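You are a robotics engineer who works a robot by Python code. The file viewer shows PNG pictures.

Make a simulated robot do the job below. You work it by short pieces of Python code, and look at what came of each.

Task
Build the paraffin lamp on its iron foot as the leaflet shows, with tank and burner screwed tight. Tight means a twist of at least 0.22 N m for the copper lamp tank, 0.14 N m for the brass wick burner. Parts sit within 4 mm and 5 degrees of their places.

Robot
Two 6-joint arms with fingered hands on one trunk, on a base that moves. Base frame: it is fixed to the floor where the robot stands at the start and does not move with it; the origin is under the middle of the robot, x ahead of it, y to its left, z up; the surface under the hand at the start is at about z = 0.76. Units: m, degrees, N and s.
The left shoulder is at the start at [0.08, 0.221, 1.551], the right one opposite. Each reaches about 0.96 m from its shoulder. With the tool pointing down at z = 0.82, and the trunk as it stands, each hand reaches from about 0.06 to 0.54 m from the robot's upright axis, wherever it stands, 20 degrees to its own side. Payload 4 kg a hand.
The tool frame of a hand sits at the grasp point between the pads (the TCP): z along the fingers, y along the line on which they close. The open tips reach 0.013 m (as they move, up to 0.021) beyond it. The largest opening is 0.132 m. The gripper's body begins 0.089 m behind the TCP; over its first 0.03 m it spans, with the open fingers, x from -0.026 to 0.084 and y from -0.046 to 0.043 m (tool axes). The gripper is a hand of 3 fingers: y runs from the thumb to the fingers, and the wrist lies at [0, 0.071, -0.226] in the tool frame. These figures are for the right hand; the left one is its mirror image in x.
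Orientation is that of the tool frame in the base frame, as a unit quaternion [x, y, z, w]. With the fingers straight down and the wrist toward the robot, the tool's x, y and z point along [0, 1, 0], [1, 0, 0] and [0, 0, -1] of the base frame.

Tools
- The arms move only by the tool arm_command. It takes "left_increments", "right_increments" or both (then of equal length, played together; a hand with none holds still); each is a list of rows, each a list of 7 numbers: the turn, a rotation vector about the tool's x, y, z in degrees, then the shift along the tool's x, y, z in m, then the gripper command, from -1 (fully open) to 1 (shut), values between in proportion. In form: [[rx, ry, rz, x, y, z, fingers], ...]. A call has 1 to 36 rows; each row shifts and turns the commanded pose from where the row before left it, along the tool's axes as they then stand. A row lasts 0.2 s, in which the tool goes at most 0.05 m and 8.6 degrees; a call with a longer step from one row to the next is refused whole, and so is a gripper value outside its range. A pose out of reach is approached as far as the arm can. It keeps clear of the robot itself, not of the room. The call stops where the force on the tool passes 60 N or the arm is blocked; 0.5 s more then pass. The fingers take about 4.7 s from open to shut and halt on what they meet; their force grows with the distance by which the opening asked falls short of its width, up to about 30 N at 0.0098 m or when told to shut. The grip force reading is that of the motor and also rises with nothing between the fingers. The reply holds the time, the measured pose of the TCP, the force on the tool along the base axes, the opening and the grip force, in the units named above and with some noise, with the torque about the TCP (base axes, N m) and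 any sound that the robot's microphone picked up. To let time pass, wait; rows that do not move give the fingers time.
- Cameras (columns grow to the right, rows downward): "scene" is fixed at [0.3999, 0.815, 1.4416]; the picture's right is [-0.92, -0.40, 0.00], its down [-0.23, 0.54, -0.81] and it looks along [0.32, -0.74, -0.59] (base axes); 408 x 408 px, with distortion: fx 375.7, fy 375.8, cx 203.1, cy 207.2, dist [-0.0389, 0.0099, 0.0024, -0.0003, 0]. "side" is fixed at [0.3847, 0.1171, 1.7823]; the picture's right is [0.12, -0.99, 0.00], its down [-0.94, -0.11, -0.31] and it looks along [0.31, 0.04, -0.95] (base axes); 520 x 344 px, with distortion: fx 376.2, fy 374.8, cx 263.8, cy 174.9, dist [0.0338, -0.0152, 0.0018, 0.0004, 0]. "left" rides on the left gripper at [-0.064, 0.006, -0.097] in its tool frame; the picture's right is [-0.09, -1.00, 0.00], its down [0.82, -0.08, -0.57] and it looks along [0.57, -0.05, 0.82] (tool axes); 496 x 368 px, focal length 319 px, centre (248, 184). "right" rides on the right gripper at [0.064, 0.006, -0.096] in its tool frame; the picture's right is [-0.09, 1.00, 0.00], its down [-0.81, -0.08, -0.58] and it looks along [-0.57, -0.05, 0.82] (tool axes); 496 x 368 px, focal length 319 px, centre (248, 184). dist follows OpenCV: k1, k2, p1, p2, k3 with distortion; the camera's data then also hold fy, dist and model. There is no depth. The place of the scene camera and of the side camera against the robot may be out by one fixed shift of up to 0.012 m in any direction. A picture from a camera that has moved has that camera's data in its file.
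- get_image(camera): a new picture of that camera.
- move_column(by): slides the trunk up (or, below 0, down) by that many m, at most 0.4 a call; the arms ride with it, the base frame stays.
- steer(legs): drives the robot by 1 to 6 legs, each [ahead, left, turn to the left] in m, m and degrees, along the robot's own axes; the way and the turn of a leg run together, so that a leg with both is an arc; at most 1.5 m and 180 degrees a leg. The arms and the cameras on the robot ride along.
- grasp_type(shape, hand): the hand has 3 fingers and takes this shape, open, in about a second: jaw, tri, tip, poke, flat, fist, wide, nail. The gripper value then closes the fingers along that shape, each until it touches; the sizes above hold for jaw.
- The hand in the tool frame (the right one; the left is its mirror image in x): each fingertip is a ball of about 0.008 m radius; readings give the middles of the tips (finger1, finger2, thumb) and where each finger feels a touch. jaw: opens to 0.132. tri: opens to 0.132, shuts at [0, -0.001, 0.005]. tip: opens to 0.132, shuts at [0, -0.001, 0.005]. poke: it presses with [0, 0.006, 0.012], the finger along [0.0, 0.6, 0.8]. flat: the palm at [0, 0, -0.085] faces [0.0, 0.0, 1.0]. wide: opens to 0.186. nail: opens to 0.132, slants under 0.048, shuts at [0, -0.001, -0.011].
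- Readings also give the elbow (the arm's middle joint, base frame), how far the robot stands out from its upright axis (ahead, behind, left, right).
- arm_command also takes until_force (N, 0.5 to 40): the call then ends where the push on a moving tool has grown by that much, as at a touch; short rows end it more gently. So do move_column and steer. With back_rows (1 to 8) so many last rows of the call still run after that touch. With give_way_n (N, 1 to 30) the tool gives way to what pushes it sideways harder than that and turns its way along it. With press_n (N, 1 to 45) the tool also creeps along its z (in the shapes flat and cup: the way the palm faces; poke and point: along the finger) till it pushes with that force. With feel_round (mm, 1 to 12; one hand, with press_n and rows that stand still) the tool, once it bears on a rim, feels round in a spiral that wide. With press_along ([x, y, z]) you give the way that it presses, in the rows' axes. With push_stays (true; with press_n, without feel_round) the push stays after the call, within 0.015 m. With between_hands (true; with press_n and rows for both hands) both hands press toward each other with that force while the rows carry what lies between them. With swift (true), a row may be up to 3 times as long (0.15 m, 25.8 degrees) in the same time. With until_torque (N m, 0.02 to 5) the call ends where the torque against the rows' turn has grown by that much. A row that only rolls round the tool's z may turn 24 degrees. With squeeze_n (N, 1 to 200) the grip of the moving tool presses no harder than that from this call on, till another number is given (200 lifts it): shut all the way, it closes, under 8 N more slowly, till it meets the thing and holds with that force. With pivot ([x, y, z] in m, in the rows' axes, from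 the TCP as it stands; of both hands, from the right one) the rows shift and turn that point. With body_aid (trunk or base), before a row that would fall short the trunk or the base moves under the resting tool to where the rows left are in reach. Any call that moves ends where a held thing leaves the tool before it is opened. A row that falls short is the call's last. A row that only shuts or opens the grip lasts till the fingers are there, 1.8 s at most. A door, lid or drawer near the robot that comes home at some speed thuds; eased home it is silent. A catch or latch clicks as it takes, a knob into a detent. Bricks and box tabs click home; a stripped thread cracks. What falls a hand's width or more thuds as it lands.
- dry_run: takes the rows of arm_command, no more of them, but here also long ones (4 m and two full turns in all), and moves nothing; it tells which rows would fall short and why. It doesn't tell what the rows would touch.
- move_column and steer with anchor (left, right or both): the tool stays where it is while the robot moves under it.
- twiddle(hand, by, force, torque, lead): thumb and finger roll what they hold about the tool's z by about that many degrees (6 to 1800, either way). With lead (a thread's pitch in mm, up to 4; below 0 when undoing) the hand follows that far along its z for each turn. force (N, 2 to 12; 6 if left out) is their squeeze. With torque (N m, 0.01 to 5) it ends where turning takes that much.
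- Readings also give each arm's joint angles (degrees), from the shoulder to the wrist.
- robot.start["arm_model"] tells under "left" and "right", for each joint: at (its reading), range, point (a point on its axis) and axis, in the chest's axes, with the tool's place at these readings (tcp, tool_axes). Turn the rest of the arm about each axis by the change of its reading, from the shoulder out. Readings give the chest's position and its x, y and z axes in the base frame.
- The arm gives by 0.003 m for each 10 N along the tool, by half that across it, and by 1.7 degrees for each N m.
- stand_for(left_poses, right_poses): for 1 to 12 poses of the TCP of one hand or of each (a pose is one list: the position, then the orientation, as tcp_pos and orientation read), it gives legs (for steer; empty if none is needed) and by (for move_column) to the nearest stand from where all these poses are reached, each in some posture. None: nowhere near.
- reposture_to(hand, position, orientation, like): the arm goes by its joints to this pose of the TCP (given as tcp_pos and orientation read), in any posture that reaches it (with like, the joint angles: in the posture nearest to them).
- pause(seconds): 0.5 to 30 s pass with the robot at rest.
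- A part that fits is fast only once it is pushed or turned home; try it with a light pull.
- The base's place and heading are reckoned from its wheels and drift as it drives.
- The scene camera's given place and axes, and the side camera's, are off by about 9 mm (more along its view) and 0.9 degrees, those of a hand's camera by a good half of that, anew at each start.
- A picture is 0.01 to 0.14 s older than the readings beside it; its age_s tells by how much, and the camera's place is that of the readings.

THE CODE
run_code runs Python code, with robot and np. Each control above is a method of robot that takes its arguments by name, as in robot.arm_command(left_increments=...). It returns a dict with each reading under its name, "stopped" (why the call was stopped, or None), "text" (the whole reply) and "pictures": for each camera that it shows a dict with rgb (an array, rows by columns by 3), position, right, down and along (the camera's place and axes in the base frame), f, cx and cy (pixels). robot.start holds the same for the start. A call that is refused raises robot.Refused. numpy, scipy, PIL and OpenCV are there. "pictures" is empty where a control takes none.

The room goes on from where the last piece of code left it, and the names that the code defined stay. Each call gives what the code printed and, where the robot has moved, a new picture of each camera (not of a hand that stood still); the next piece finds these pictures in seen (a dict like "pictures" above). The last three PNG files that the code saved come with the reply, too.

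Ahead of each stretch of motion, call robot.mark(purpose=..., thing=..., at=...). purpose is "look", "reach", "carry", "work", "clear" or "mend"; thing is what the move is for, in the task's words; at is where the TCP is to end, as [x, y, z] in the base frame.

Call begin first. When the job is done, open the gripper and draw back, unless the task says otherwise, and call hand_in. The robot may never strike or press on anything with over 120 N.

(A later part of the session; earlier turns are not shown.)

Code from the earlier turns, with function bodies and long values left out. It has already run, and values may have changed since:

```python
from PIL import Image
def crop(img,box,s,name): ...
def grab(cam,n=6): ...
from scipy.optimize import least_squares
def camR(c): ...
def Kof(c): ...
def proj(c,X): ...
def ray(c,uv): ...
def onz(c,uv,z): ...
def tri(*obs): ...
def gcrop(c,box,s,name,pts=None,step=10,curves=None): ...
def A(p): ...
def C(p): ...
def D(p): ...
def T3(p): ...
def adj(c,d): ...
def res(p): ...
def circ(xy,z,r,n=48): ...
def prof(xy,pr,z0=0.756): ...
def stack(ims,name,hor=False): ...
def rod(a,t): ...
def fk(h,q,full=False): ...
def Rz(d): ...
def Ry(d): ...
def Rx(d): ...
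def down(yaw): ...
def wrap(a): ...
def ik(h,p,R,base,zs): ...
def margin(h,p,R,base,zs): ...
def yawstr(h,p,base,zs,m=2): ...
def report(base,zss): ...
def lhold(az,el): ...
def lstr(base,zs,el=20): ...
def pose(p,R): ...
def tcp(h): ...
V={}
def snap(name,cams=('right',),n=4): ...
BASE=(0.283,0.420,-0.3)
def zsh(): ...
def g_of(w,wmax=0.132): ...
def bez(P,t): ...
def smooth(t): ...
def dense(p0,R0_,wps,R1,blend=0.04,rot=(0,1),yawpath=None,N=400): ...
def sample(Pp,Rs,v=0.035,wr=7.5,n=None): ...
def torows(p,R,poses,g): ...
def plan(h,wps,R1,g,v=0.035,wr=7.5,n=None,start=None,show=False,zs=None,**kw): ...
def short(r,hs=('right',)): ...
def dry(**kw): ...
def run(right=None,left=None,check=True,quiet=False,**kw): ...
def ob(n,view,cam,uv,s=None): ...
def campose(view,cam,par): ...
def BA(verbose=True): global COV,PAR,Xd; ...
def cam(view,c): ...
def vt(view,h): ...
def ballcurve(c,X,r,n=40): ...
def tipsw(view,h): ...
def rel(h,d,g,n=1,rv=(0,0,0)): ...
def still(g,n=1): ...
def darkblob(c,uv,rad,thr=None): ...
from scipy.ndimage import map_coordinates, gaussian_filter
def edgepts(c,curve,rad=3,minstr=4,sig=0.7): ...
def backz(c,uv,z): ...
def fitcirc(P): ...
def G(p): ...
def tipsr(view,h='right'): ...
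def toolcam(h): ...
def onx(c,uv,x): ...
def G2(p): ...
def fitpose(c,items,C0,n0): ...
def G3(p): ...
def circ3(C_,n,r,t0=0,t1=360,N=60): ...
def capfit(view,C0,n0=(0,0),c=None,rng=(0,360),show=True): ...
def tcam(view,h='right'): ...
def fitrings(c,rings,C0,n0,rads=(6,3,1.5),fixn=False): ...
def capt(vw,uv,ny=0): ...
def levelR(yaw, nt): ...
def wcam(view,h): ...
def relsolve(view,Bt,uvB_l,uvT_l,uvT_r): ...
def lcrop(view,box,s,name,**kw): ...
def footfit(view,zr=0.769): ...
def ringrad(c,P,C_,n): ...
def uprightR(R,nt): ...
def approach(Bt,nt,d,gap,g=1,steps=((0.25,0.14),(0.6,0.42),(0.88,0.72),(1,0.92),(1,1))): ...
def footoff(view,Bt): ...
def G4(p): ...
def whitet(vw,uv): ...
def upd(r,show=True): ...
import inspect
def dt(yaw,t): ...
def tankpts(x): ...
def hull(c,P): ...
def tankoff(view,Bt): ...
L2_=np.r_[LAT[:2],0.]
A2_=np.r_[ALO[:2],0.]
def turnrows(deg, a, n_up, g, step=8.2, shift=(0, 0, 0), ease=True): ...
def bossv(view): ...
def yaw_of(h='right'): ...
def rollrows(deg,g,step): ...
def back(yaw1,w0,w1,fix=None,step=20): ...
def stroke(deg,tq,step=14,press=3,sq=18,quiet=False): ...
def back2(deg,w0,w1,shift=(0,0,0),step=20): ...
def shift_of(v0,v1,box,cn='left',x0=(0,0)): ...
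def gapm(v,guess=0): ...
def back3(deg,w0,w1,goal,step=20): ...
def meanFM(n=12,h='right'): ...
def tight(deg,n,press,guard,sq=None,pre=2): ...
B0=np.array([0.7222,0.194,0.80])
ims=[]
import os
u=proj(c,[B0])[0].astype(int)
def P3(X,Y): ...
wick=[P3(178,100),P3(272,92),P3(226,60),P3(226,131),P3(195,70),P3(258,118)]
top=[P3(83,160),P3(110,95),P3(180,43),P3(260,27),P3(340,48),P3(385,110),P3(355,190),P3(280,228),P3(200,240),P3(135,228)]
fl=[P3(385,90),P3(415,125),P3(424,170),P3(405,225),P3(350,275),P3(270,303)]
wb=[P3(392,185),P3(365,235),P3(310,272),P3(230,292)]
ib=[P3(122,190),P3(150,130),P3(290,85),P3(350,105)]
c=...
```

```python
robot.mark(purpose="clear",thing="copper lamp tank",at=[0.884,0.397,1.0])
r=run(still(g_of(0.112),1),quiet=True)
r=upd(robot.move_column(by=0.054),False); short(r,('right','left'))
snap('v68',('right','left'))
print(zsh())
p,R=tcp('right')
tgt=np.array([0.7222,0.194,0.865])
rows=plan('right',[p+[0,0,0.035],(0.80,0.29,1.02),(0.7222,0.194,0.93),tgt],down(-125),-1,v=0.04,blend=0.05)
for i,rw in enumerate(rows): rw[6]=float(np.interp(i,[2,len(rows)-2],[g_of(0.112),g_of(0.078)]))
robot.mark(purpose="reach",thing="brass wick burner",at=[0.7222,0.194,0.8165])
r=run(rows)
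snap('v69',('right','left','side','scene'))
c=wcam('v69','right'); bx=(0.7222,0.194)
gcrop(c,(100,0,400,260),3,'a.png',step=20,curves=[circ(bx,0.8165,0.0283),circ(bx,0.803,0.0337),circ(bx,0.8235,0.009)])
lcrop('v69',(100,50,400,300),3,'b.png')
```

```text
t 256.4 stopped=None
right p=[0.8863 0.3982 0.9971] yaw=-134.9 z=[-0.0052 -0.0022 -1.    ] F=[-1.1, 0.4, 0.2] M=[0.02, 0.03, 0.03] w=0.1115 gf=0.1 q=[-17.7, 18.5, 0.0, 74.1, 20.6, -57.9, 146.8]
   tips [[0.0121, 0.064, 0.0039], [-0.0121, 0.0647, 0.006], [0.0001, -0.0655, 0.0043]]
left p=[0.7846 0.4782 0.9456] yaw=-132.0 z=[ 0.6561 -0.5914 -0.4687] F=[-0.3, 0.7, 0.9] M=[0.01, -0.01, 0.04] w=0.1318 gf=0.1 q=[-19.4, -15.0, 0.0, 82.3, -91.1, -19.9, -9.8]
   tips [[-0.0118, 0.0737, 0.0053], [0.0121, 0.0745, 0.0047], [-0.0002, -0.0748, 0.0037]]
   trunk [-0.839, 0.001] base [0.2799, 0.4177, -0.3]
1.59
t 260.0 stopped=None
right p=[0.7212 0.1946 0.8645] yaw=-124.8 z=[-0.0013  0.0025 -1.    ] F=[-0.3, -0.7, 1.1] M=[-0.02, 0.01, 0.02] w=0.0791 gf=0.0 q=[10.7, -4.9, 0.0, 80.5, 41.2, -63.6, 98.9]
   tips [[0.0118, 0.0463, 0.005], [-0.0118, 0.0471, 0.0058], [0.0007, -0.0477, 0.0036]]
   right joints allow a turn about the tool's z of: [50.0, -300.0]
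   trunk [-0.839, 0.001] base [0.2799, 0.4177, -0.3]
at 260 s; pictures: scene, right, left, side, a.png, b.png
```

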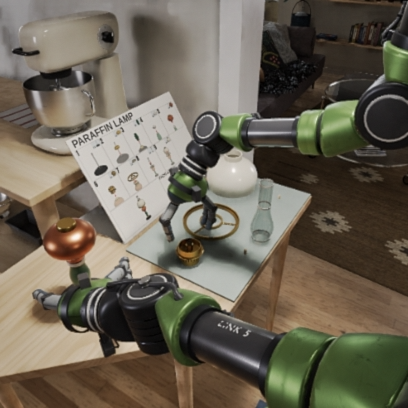

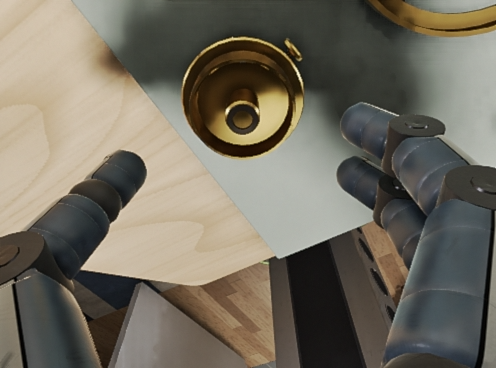

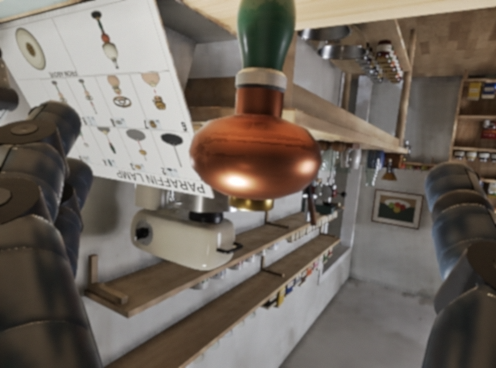

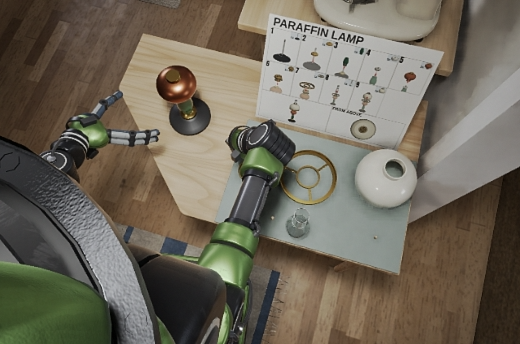

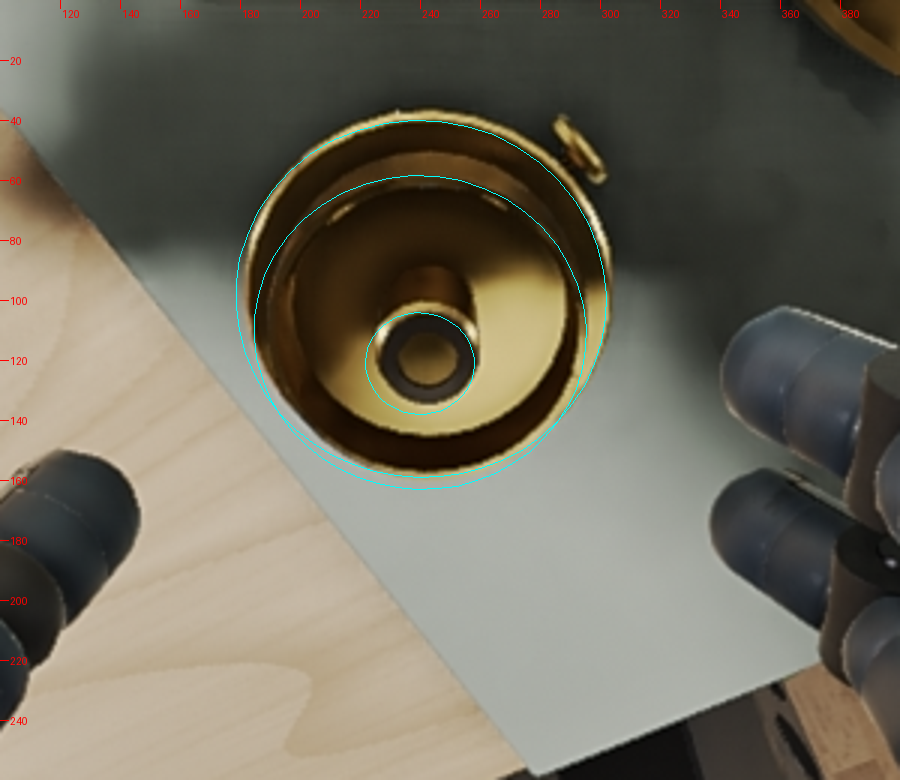

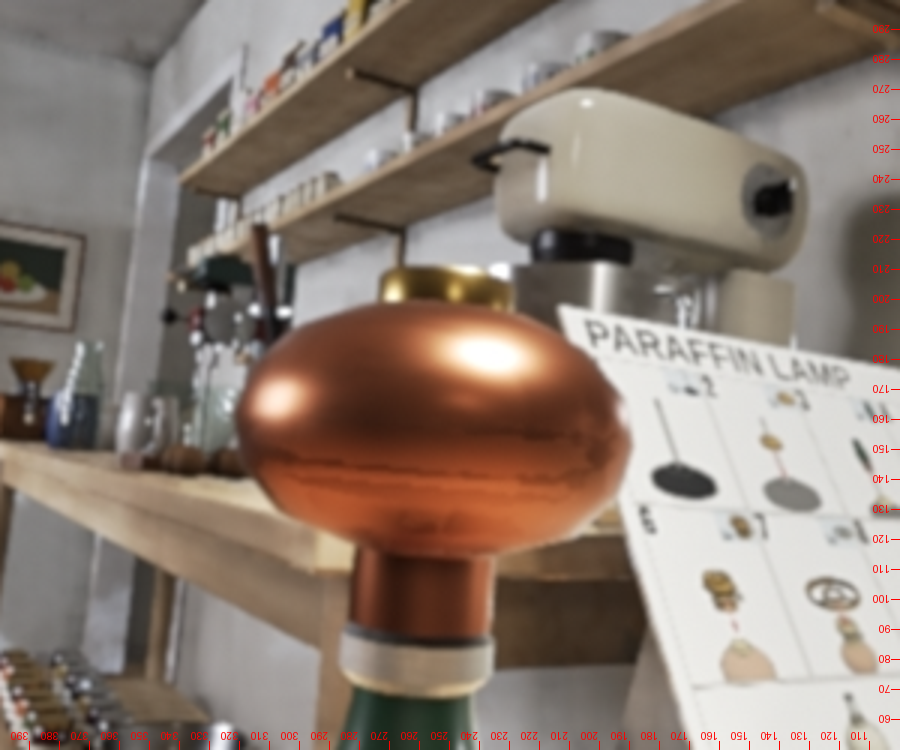

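```python
c=wcam('v69','right')
def q(X,Y): return (100+X/3,Y/3)
fl=np.array([q(246,290),q(275,190),q(350,125),q(430,109),q(520,135),q(590,205),q(611,290),q(595,370)])
wk=np.array([q(381,358),q(428,313),q(475,358),q(428,404),q(395,326),q(461,391)])
ti=np.array([q(273,320),q(430,186),q(579,330),q(425,472),q(318,430),q(535,428),q(320,225)])
for nm,pts,zs_ in(('flange',fl,(0.800,0.803)),('wick',wk,(0.821,0.8235,0.826)),('top inner',ti,(0.814,0.8165))):
    for z in zs_:
        X=np.array([onz(c,u_,z) for u_ in pts]); print(nm,z,fitcirc(X))
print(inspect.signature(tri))
cs=cam('v55','side'); u=proj(cs,[B0])[0].astype(int); gcrop(cs,(u[0]-22,u[1]-22,u[0]+22,u[1]+22),14,'a.png',pts=[onz(c,q(582,148),z) for z in(0.78,0.785,0.79,0.795)])
for z in(0.78,0.785,0.79,0.795): print(z,onz(c,q(582,148),z),np.linalg.norm(onz(c,q(561,116),z)-onz(c,q(603,181),z)))
```

```text
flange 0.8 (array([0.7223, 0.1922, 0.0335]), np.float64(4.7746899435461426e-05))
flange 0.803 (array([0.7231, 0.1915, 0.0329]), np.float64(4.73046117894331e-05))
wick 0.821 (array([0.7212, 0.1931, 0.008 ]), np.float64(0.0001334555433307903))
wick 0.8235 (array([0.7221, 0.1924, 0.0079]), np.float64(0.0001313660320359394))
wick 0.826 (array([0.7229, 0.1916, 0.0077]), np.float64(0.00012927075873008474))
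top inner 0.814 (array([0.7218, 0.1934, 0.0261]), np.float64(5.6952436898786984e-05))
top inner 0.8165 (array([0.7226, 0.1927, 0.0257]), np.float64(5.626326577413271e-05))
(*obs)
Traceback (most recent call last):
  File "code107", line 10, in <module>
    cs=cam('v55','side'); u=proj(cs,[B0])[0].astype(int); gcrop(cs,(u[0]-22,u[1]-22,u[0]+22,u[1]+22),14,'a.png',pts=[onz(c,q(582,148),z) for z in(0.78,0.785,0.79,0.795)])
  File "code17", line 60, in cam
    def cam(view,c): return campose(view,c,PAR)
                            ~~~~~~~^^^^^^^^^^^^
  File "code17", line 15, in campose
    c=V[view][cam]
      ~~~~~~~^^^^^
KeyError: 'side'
at 260 s; pictures: none, as the robot has not moved
```

```python
cs=cam('v51','side'); u=proj(cs,[B0])[0].astype(int); gcrop(cs,(u[0]-22,u[1]-22,u[0]+22,u[1]+22),14,'b.png',pts=[onz(c,q(582,148),z) for z in(0.78,0.785,0.79,0.795)],curves=[circ((0.7225,0.1923),0.802,0.0333)])
for z in(0.78,0.785,0.79,0.795): print(z,onz(c,q(582,148),z),np.linalg.norm(onz(c,q(561,116),z)-onz(c,q(603,181),z)))
rows=plan('right',[(0.7226,0.1925,0.8172)],down(-125),g_of(0.070),v=0.018)
r=run(rows)
snap('v70',('right',))
c=wcam('v70','right'); bx=(0.7225,0.1923)
gcrop(c,(100,40,400,280),3,'a.png',step=20,curves=[circ(bx,0.8165,0.0257),circ(bx,0.801,0.0333),circ(bx,0.8245,0.0078)])
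```

```text
0.78 [0.7214 0.1552 0.78  ] 0.014548757716229623
0.785 [0.7227 0.155  0.785 ] 0.014167024567862934
0.79 [0.724  0.1549 0.79  ] 0.013785291419496245
0.795 [0.7252 0.1547 0.795 ] 0.013403558271129443
t 261.6 stopped=None
right p=[0.7216 0.1919 0.8188] yaw=-124.9 z=[-0.0013  0.0025 -1.    ] F=[1.6, 0.1, 0.0] M=[0.0, 0.05, 0.03] w=0.0694 gf=0.0 q=[11.2, -1.3, 0.0, 68.0, 44.6, -57.5, 91.6]
   tips [[0.0119, 0.0433, 0.0046], [-0.0115, 0.0421, 0.0049], [0.0002, -0.0446, 0.0044]]
   right joints allow a turn about the tool's z of: [50.0, -290.0]
   trunk [-0.839, 0.001] base [0.2799, 0.4177, -0.3]
at 262 s; pictures: scene, right, side, b.png, a.png
```

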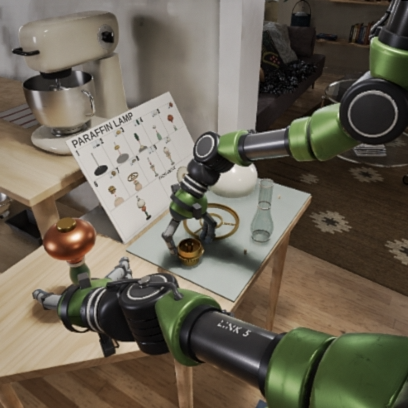

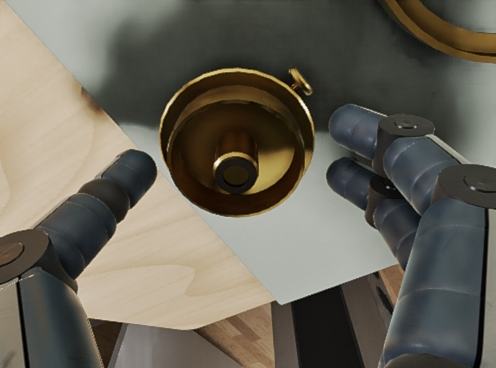

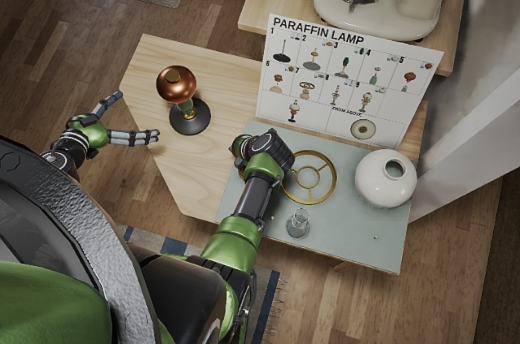

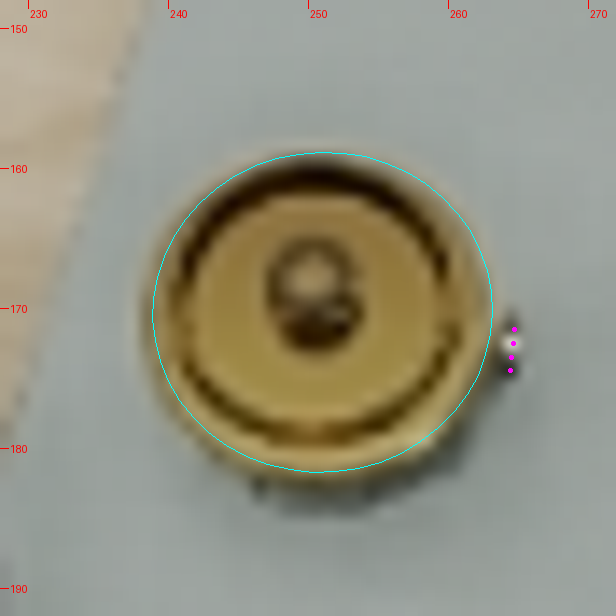

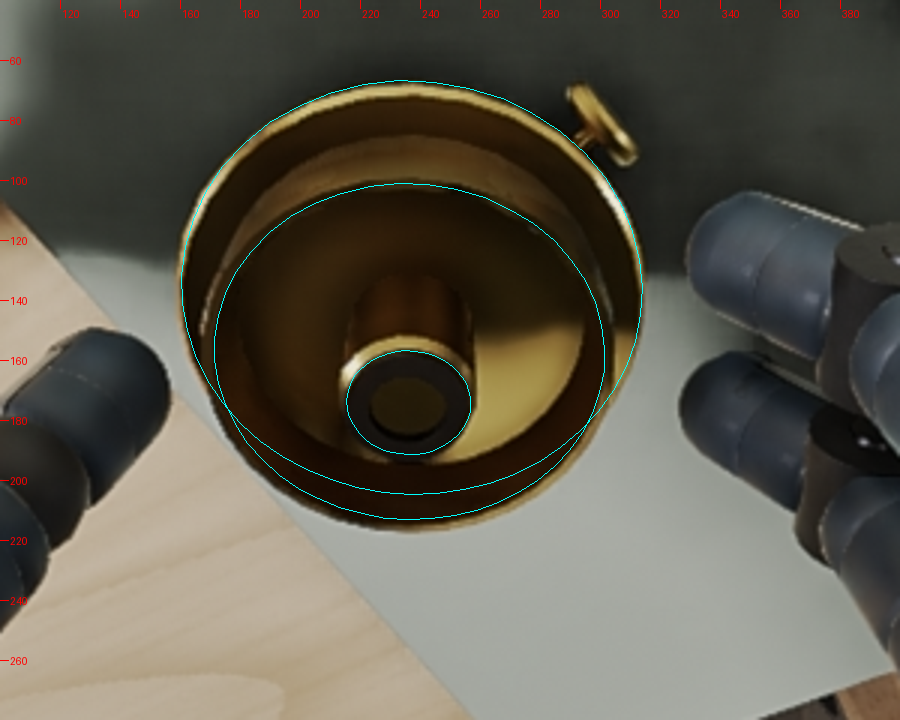

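```python
r=run(rel('right',(0.0012,0.0010,-0.0027),g_of(0.064),n=2)+still(1,1),squeeze_n=15)
snap('v71',('right',))
c=wcam('v71','right')
RB=[(0,0.0078,(0,360)),(-0.008,0.0275,(120,240)),(-0.0235,0.0333,(-80,80))]
for v in('v70','v71'):
    p,R=vt(v,'right'); Cg=R.T@(np.array([0.7225,0.1923,0.8245])-p); ng=R.T@[0,0,1]; print(Cg,ng)
ct=tcam('v71')
gcrop(ct,(100,40,400,280),3,'a.png',step=20,curves=[circ3(Cg+dz*ng,ng,r_,*rg) for dz,r_,rg in RB])
```

```text
t 263.8 stopped=None
right p=[0.7249 0.1931 0.8155] yaw=-124.8 z=[-0.0013  0.0025 -1.    ] F=[0.8, 0.4, 0.3] M=[-0.03, -0.02, 0.0] w=0.0491 gf=14.7 q=[10.8, -0.8, 0.0, 66.8, 44.9, -56.7, 91.3]
   tips [[0.0118, 0.033, 0.0056], [-0.0118, 0.0342, 0.0058], [0.0, -0.032, 0.0023]]
   right_touch: [[0.007, 0.0326, 0.0136], [-0.0086, 0.0336, 0.0124], [-0.0007, -0.0259, 0.0033]]
   right joints allow a turn about the tool's z of: [50.0, -290.0]
   trunk [-0.839, 0.001] base [0.2799, 0.4177, -0.3]
[ 0.0005 -0.0009 -0.0057] [-0.0025 -0.0013 -1.    ]
[-0.0015  0.002  -0.009 ] [-0.0025 -0.0013 -1.    ]
at 264 s; pictures: scene, right, side, a.png
```

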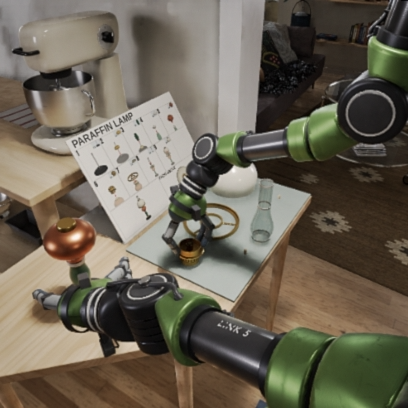

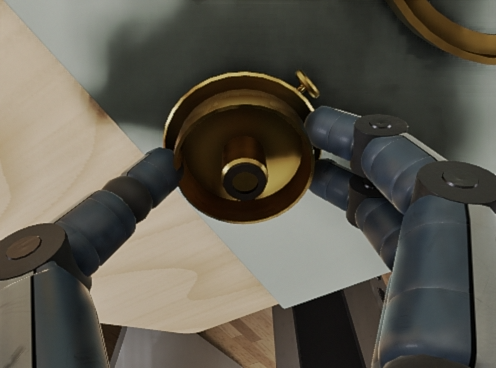

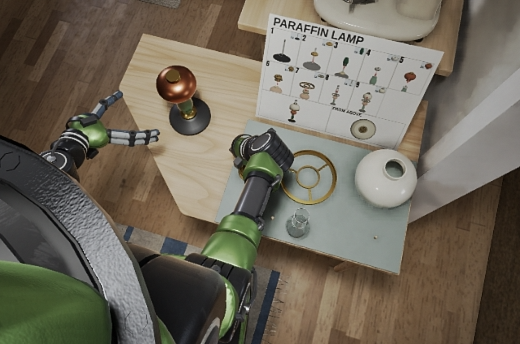

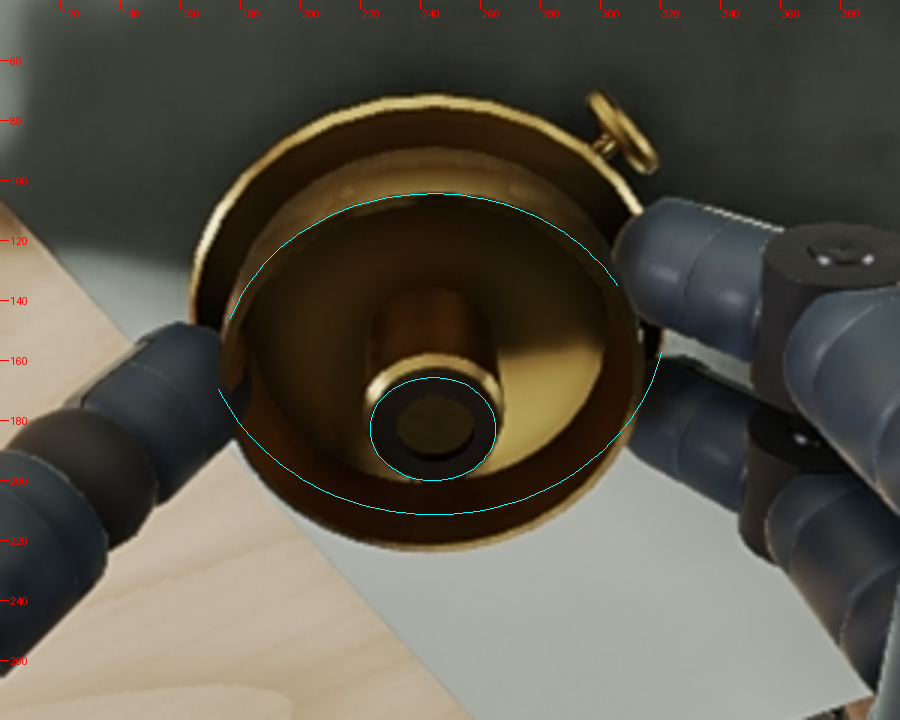

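```python
RB=[(0,0.0078,(100,260)),(-0.008,0.0277,(-55,55)),(-0.0235,0.0333,(105,230))]
def burnfit(v,C0,n0,fixn=False,rads=(5,2.5,1.5)):
    return fitrings(tcam(v),RB,C0,n0,rads=rads,fixn=fixn)
for v in('v69','v70','v71'):
    p,R=vt(v,'right'); Cg=R.T@(np.array([0.7225,0.1923,0.8245])-p); ng=R.T@[0,0,1]; print(v,Cg,burnfit(v,Cg,ng),burnfit(v,Cg,ng,True))
Cb,nb,_,_=burnfit('v71',Cg,ng,True)
gcrop(ct,(100,40,400,280),3,'a.png',step=20,curves=[circ3(Cb+dz*nb,nb,r_,*rg) for dz,r_,rg in RB])
print(fitrings(wcam('v68','right'),[(0,0.017,(0,360))],(0.883,0.397,0.9835),(0,0,1),rads=(6,3,1.5),fixn=True))
p,R=tcp('right')
tgt=np.array([0.883,0.3975,1.045])
rows=plan('right',[p+[0,0,0.11],(0.80,0.27,1.03),(0.868,0.365,1.052),tgt],down(-32),1,v=0.035,wr=8.2,blend=0.05,rot=(0.35,1.0),show=True)
bad=dry(right_increments=rows); print(len(rows),bad)
```

```text
v69 [0.0025 0.0012 0.04  ] (array([-0.0001,  0.0011,  0.0479]), array([ 0.0013,  0.0132, -0.9999]), np.float64(0.01597741479212461), [60, 47, 56]) (array([-0.    ,  0.001 ,  0.0478]), array([-0.0025, -0.0013, -1.    ]), np.float64(0.12146240466629973), [60, 48, 60])
v70 [ 0.0005 -0.0009 -0.0057] (array([-0.0019, -0.0014, -0.0013]), array([ 0.0335,  0.0395, -0.9987]), np.float64(0.08765500509418925), [60, 60, 44]) (array([-0.0006, -0.0011, -0.0033]), array([-0.0025, -0.0013, -1.    ]), np.float64(0.087261722284614), [60, 28, 46])
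v71 [-0.0015  0.002  -0.009 ] (array([-0.0024,  0.0021, -0.0054]), array([ 0.0385,  0.0637, -0.9972]), np.float64(0.08467436874612724), [60, 60, 43]) (array([-0.0034,  0.0019, -0.0037]), array([-0.0025, -0.0013, -1.    ]), np.float64(0.17317896495919194), [53, 27, 51])
(array([0.8826, 0.3975, 0.9809]), array([0., 0., 1.]), np.float64(0.08444380241683612), [52])
[0.7249 0.1931 0.8268] [ 11.  -2.  70.  44. -59.  93.]
[0.7249 0.1931 0.8494] [ 11.  -4.  76.  42. -62.  97.]
[0.7251 0.1933 0.8832] [ 11.  -6.  84.  40. -66. 101.]
[0.7297 0.198  0.9163] [ 10.  -6.  91.  39. -70. 106.]
[0.741  0.2096 0.9459] [  8.  -6.  95.  37. -73. 111.]
[0.7568 0.2258 0.9699] [  5.  -3.  96.  37. -78. 110.]
[0.7697 0.239  0.9878] [  4.   0.  96.  38. -84. 107.]
[0.7806 0.2503 1.0026] [  2.   3.  95.  39. -90. 103.]
[0.7911 0.2619 1.0145] [  1.   6.  93.  40. -95.  99.]
[0.8014 0.2742 1.024 ] [ -1.  10.  91.  41. -99.  95.]
[0.8117 0.2872 1.0313] [  -3.   13.   87.   41. -103.   90.]
[0.8221 0.301  1.0368] [  -4.   16.   84.   41. -107.   85.]
[0.8327 0.3156 1.0406] [  -6.   20.   79.   40. -110.   80.]
[0.8437 0.3312 1.0441] [  -8.   23.   74.   39. -113.   74.]
[0.8555 0.3485 1.0469] [ -11.   27.   69.   37. -115.   68.]
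[0.8684 0.3694 1.0482] [ -13.   32.   61.   34. -116.   61.]
[0.8782 0.3875 1.0469] [ -15.   36.   54.   32. -115.   56.]
[0.883  0.3975 1.045 ] [ -16.   38.   50.   31. -114.   54.]
18 {'right hand would fall short': 'row 16 (row 16: joint 5 at its end (1 is at the shoulder); short by 0.012 m and 4.0 degrees; another posture of the arm reaches the last pose; with body_aid the robot looks for a place from which the rows are in reach)'}
at 264 s; pictures: scene, side, a.png
```

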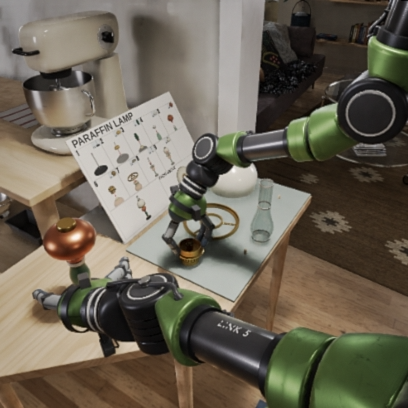

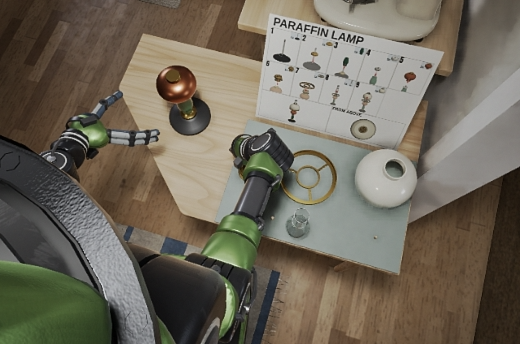

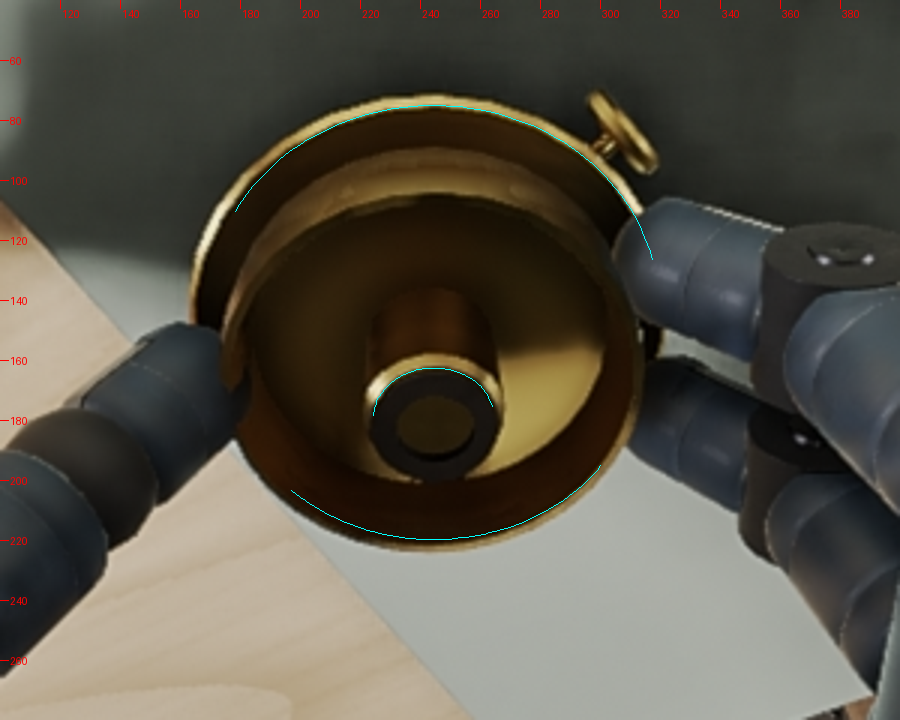

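```python
p,R=tcp('right')
print('wick',onz(ct,(100+435/3,40+426/3),-0.009))
tgt=np.array([0.8815,0.3990,1.043])
rows=plan('right',[p+[0,0,0.11],(0.80,0.27,1.025),(0.866,0.365,1.046),tgt],down(-36),1,v=0.033,wr=8.2,blend=0.05,rot=(0.42,1.0))
bad=dry(right_increments=rows); print(len(rows),bad)
if not bad:
    robot.mark(purpose="carry",thing="brass wick burner",at=[0.882,0.398,1.028])
    r=run(rows)
    snap('v72',('right','left','scene'))
    a=lcrop('v72',(170,170,330,300),5,'a.png')
    for bx_ in((222,155,270,203),(200,66,290,100),(200,205,290,222)): print(shift_of('v71','v72',bx_,'right'))
    gcrop(tcam('v72'),(100,0,400,280),3,'b.png',step=20)
```

```text
wick [-0.0008  0.0023 -0.009 ]
19 {}
t 268.9 stopped=None
right p=[0.8819 0.3989 1.0406] yaw=-36.8 z=[ 0.0018 -0.0036 -1.    ] F=[0.5, -0.1, -0.8] M=[0.0, 0.01, 0.01] w=0.0491 gf=14.9 q=[-15.6, 37.2, 0.0, 51.4, 32.8, -112.1, 58.1]
   tips [[0.0117, 0.0334, 0.0047], [-0.012, 0.0344, 0.0049], [-0.0003, -0.0317, 0.0044]]
   right_touch: [[0.0064, 0.033, 0.0145], [-0.007, 0.0328, 0.013], [0.0, -0.0261, 0.0036]]
   right joints allow a turn about the tool's z of: [110.0, -10.0]
   trunk [-0.839, 0.001] base [0.2799, 0.4177, -0.3]
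[-0.0697 -0.2398]
[ 1.4201 -0.2306]
[ 3.2112 -0.6902]
at 269 s; pictures: scene, right, side, a.png, b.png
```

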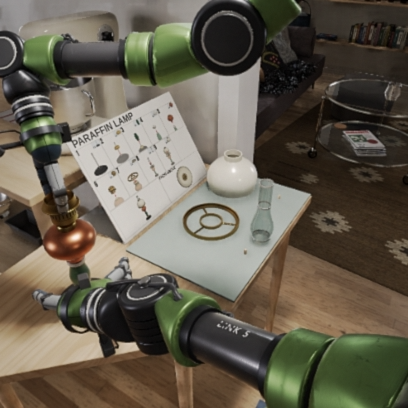

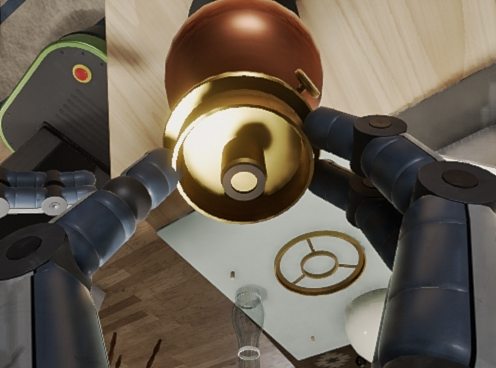

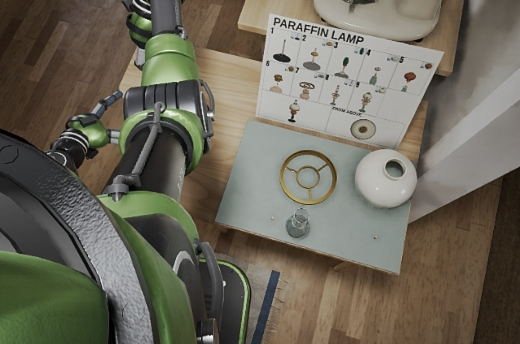

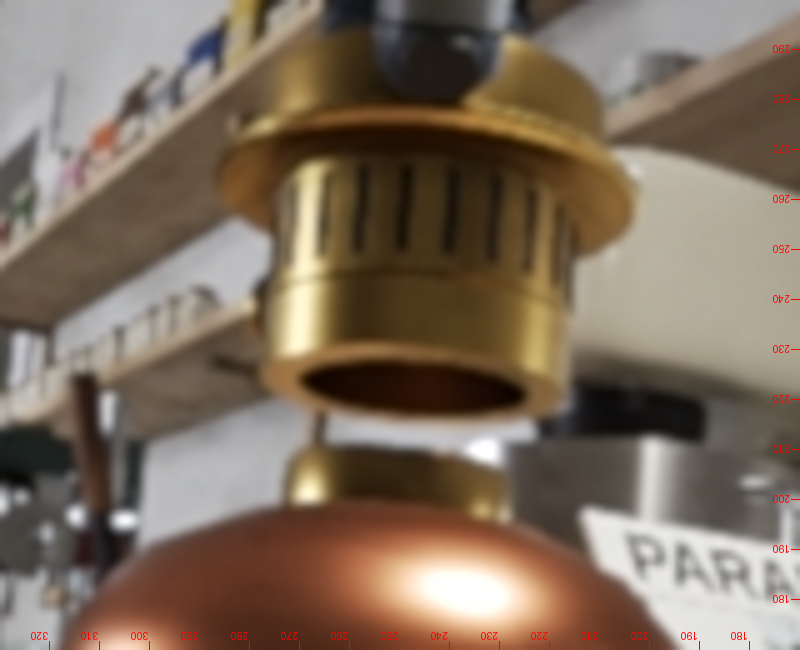

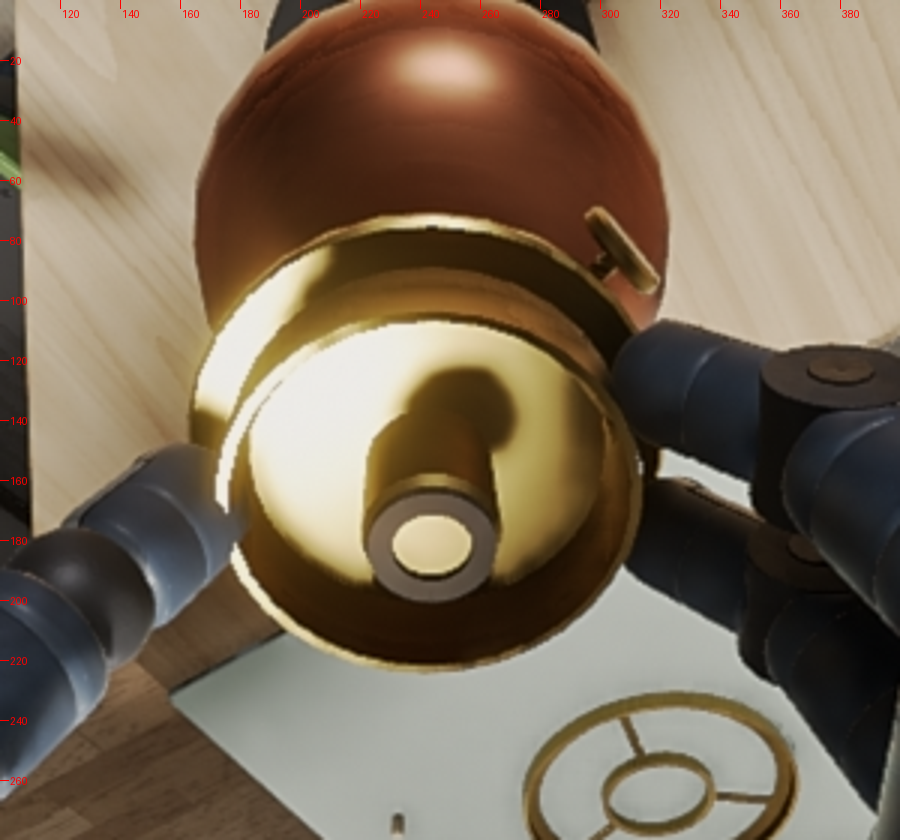

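```python
def tankfit(view,mask,x0=(0.883,0.3972),free_z=False):
    c=wcam(view,'right'); x=np.array([x0[0],x0[1],0.9455,0.0507,0.034,0.034])
    for rad in(7,3,2):
        P=tankpts(x); h,uv=hull(c,P); cv=P[h.vertices]; cv=np.concatenate([np.linspace(a,b,3)[:-1] for a,b in zip(cv[:-1],cv[1:])]); e=edgepts(c,cv,rad,minstr=8); e=e[mask(e)]
        def f(y):
            P=tankpts(np.r_[y,x[len(y):]]); h,uv=hull(c,P); return (e@h.equations[:,:2].T+h.equations[:,2]).max(1)
        s=least_squares(f,x[:3],x_scale=0.001,loss='cauchy',f_scale=0.4,diff_step=1e-4); x[:3]=s.x
    o=np.asarray(c['position']); C=o+(x[:3]-o)*(0.9455-o[2])/(x[2]-o[2])
    return x[:3],C,np.median(np.abs(s.fun)),len(e)
nb=np.array([-0.0025,-0.0013,-1.]); Cb=np.array([-0.0008,0.0022,-0.009]); BtB=Cb-0.0577*nb
def burnoff(view):
    t=tankfit(view,lambda e:(e[:,1]<100)&~((e[:,0]>290)&(e[:,1]>85))); p,R=vt(view,'right'); B=p+R@BtB; d=t[1]-B; d0=np.array([0.8828,0.3973,0.983])-B
    print(t,'B',B,'axis',R@nb,'| vis LAT %.2f ALO %.2f | abs LAT %.2f ALO %.2f dz %.1f'%(d@L2_*1e3,d@A2_*1e3,d0@L2_*1e3,d0@A2_*1e3,d0[2]*1e3))
burnoff('v72')
print(tankfit('v68',lambda e:e[:,1]<400))
```

```text
(array([0.8835, 0.3976, 0.9391]), array([0.8849, 0.3991, 0.9455]), np.float64(0.31202370950401814), 70) B [0.8834 0.3968 0.9919] axis [-0.0043  0.0024  1.    ] | vis LAT 2.69 ALO -0.47 | abs LAT -0.07 ALO -0.77 dz -8.9
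(array([0.8836, 0.3963, 0.943 ]), array([0.8843, 0.3955, 0.9455]), np.float64(0.3320688803800351), 172)
at 269 s; pictures: none, as the robot has not moved
```

```python
d=0.0019*L2_-0.0005*A2_+[0,0,-0.0115]
r=run(approach(BtB,nb,d,0.003,steps=((0.4,0.25),(0.85,0.7),(1,1))))
snap('v73',('right','left'))
lcrop('v73',(200,180,305,290),8,'a.png')
burnoff('v73')
```

```text
t 269.9 stopped=None
right p=[0.8824 0.3995 1.0334] yaw=-36.2 z=[ 0.     -0.0045 -1.    ] F=[1.1, 0.5, -0.6] M=[-0.03, 0.01, 0.02] w=0.0491 gf=14.9 q=[-15.9, 38.0, 0.0, 48.6, 32.3, -110.6, 56.8]
   tips [[0.0117, 0.0334, 0.0047], [-0.012, 0.0344, 0.0049], [-0.0003, -0.0317, 0.0044]]
   right_touch: [[0.0074, 0.0332, 0.014], [-0.0071, 0.0333, 0.0124], [-0.0011, -0.0257, 0.0048]]
   right joints allow a turn about the tool's z of: [110.0, -10.0]
   trunk [-0.839, 0.001] base [0.2799, 0.4177, -0.3]
(array([0.8835, 0.3952, 0.9397]), array([0.8848, 0.3968, 0.9455]), np.float64(0.2881193721997448), 78) B [0.8839 0.3974 0.9847] axis [-0.0026  0.0032  1.    ] | vis LAT 0.17 ALO 1.16 | abs LAT -0.79 ALO -0.71 dz -1.7
at 270 s; pictures: scene, right, side, a.png
```

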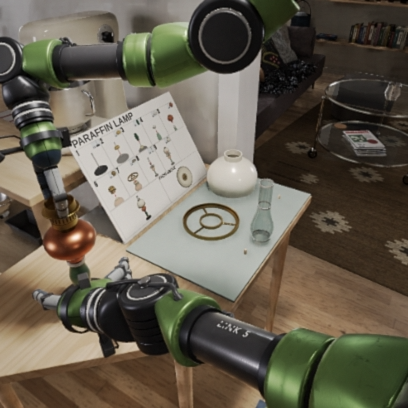

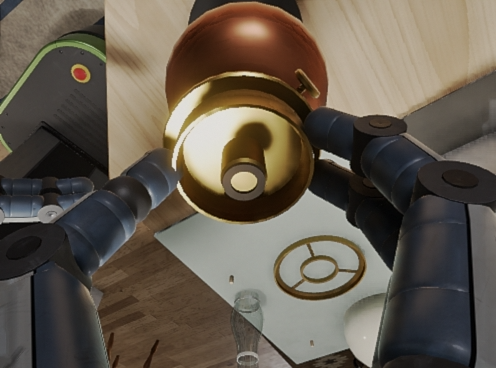

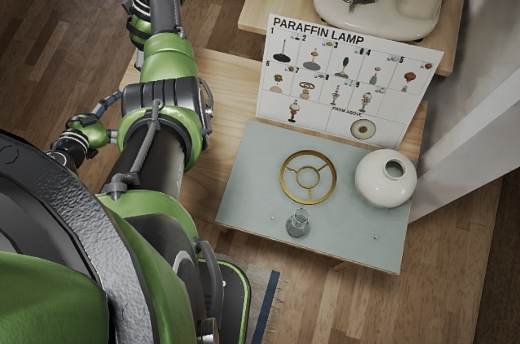

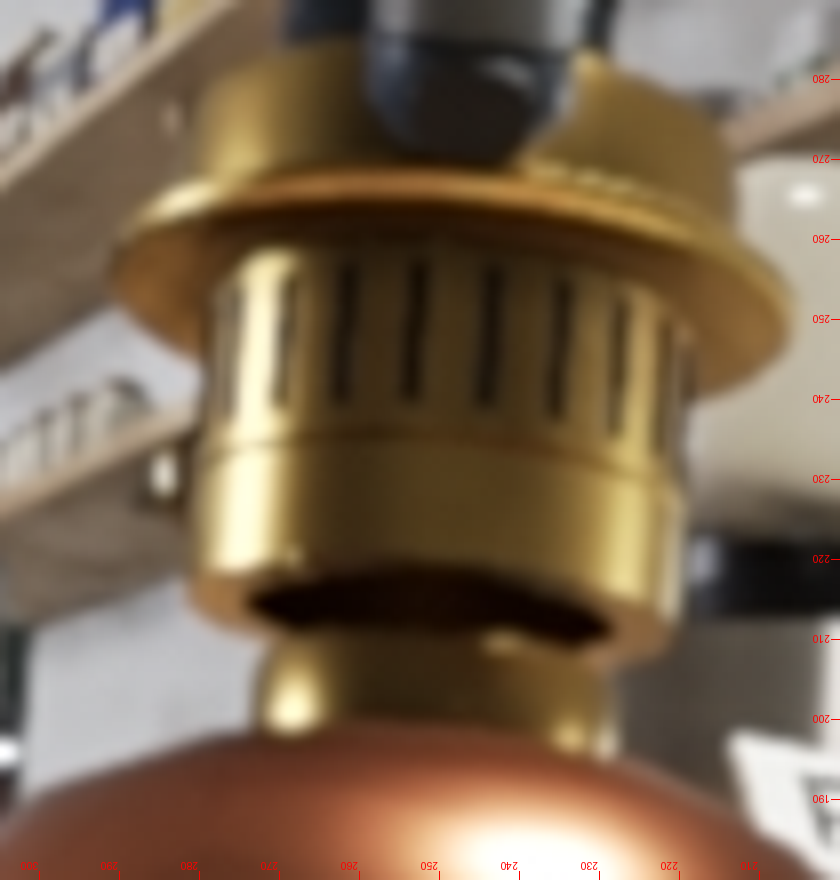

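```python
r=run(rel('right',-0.0006*L2_+0.0008*A2_+[0,0,-0.0025],1,n=2))
snap('v74',('right','left'))
lcrop('v74',(200,180,305,290),8,'a.png')
burnoff('v74')
```

```text
t 270.5 stopped=None
right p=[0.8822 0.4009 1.0313] yaw=-36.2 z=[ 0.     -0.0045 -1.    ] F=[-1.2, 0.2, -0.7] M=[-0.04, -0.01, 0.01] w=0.0491 gf=15.6 q=[-15.8, 38.2, 0.0, 48.0, 32.2, -110.2, 56.5]
   tips [[0.0117, 0.0334, 0.0047], [-0.012, 0.0344, 0.0049], [-0.0003, -0.0317, 0.0044]]
   right_touch: [[0.0078, 0.0337, 0.0143], [-0.0063, 0.0336, 0.0133], [-0.0013, -0.026, 0.0043]]
   right joints allow a turn about the tool's z of: [110.0, -20.0]
   trunk [-0.839, 0.001] base [0.2799, 0.4177, -0.3]
(array([0.8828, 0.3974, 0.9396]), array([0.8841, 0.3989, 0.9455]), np.float64(0.2707621149328929), 77) B [0.8837 0.3988 0.9826] axis [-0.0026  0.0032  1.    ] | vis LAT 0.38 ALO 0.29 | abs LAT -1.69 ALO 0.38 dz 0.4
at 271 s; pictures: scene, side, a.png
```

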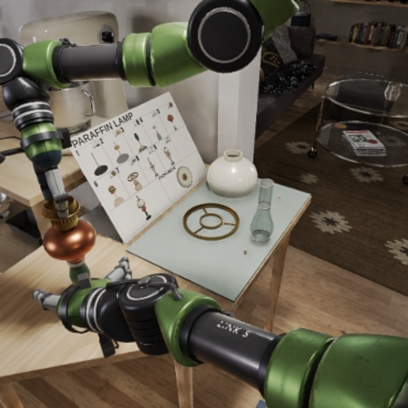

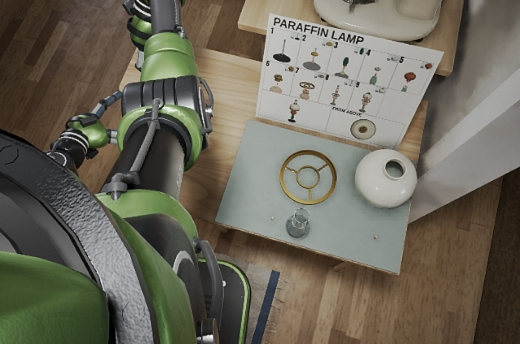

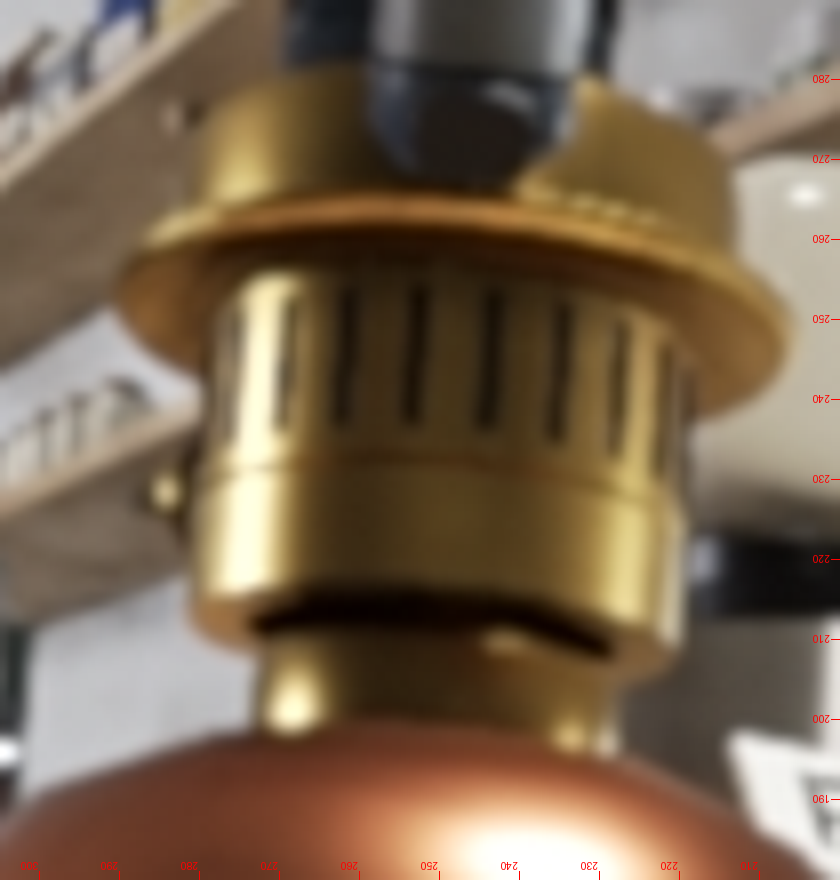

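```python
r=run(rel('right',-0.0005*L2_,1)+still(1,7),press_n=4)
snap('v75',('right','left'))
lcrop('v75',(200,180,305,290),8,'a.png')
burnoff('v75'); print(shift_of('v74','v75',(222,155,270,203),'right'),shift_of('v74','v75',(290,66,322,100),'right'))
```

```text
t 272.3 stopped=None
right p=[0.8831 0.399  1.0289] yaw=-36.3 z=[ 0.0054 -0.0062 -1.    ] F=[1.7, -1.2, 3.1] M=[-0.07, -0.12, -0.02] w=0.0491 gf=15.3 q=[-15.7, 37.9, 0.0, 47.9, 31.9, -109.7, 56.2]
   tips [[0.0117, 0.0334, 0.0047], [-0.012, 0.0344, 0.0049], [-0.0003, -0.0317, 0.0044]]
   left_mean force: [0.03, -0.02, -0.14]
   right_mean force: [1.06, -0.82, 1.98]
   right_touch: [[0.0069, 0.0334, 0.0142], [-0.007, 0.0326, 0.0126], [-0.001, -0.026, 0.0045]]
   right joints allow a turn about the tool's z of: [110.0, -30.0]
   trunk [-0.839, 0.001] base [0.2799, 0.4177, -0.3]
(array([0.8839, 0.3968, 0.9406]), array([0.8851, 0.3981, 0.9455]), np.float64(0.30668132413697435), 74) B [0.8848 0.3968 0.9802] axis [-0.0079  0.005   1.    ] | vis LAT 1.08 ALO -0.64 | abs LAT -0.99 ALO -1.81 dz 2.8
[0.0639 0.1186] [ 0.131  -0.0394]
at 272 s; pictures: scene, right, side, a.png
```

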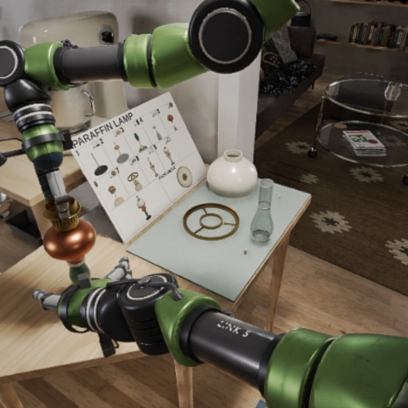

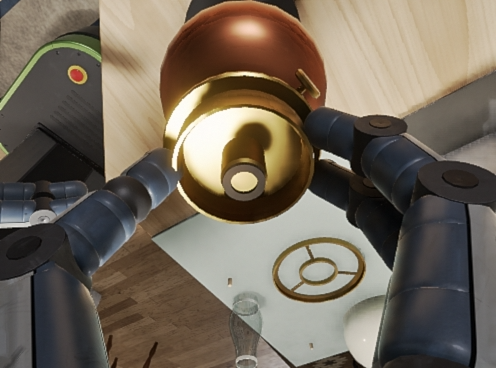

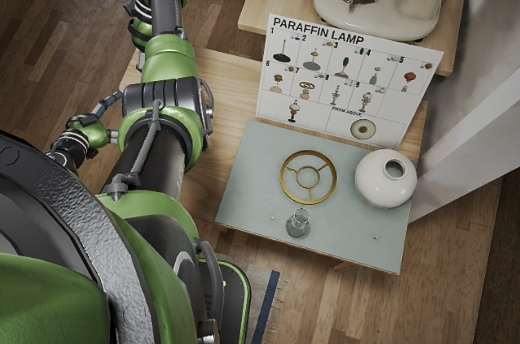

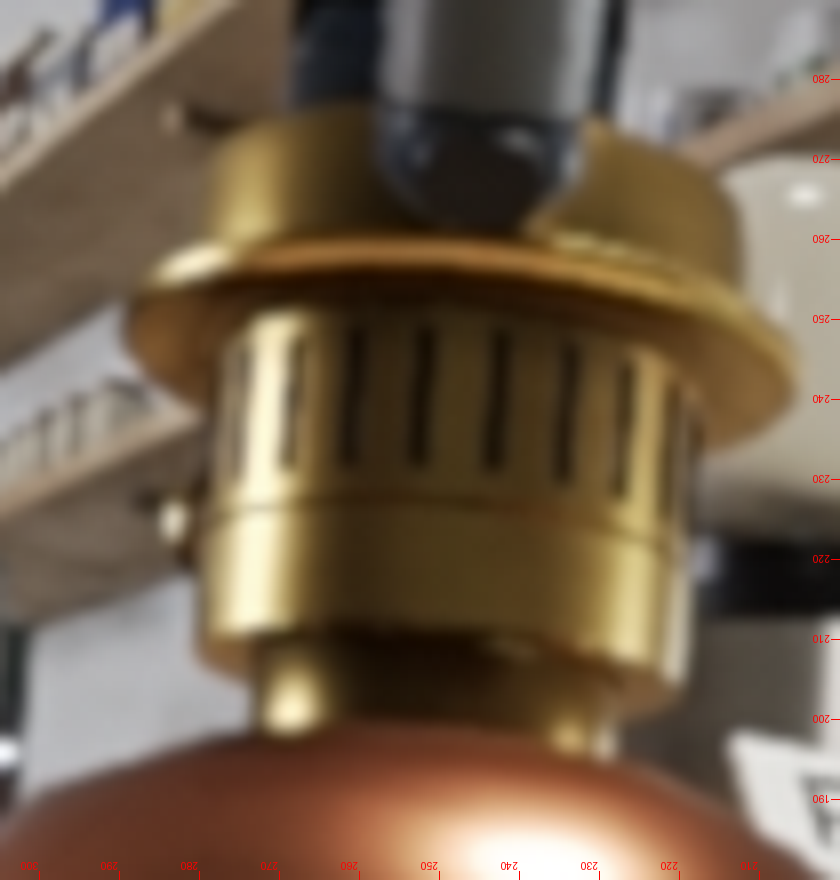

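```python
aB=np.array([-0.0006,0.0019,0])
p,R=tcp('right')
rows=turnrows(110,aB,R.T@[0,0,1],1,shift=R.T@(0.0004*A2_))
robot.mark(purpose="work",thing="brass wick burner",at=[0.883,0.398,1.026])
r=run(rows,press_n=3,until_torque=0.11)
snap('v76',('right','left'))
lcrop('v76',(200,180,305,290),8,'a.png')
print(shift_of('v74','v76',(222,155,270,203),'right'),shift_of('v74','v76',(290,66,322,100),'right'))
def flangev(view):
    im=V[view]['left']['rgb'].astype(float)[:,:,0]; pr=im[240:268,244:256].mean(1); g=np.gradient(gaussian_filter(pr,0.6)); j=g.argmax()
    a=240+j+0.5*(g[j-1]-g[j+1])/(g[j-1]-2*g[j]+g[j+1])
    w=shift_of('v75',view,(236,60,285,95)); return round(a,2),w.round(2),round((a-w[1])*0.64,2)
print(flangev('v75'),flangev('v76'))
```

```text
t 276.0 stopped=None
right p=[0.8868 0.3972 1.0224] yaw=-146.6 z=[-0.0179  0.0005 -0.9998] F=[-1.6, -3.2, 2.3] M=[-0.15, 0.22, 0.01] w=0.0495 gf=15.1 q=[-19.0, 18.1, 0.0, 79.0, 11.3, -59.4, 163.0]
   tips [[0.0117, 0.0343, 0.0049], [-0.0109, 0.0358, 0.0052], [-0.0011, -0.0307, 0.004]]
   right_touch: [[0.0072, 0.0337, 0.0141], [-0.0071, 0.0342, 0.0127], [-0.0013, -0.0249, 0.0041]]
   right joints allow a turn about the tool's z of: [0.0, -340.0]
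   trunk [-0.839, 0.001] base [0.2799, 0.4177, -0.3]
[-0.6737  0.586 ] [ 0.8922 -2.2236]
(np.float64(256.12), array([-0.,  0.]), np.float64(163.92)) (np.float64(248.07), array([ 0.84, -0.14]), np.float64(158.86))
at 276 s; pictures: scene, right, side, a.png
```

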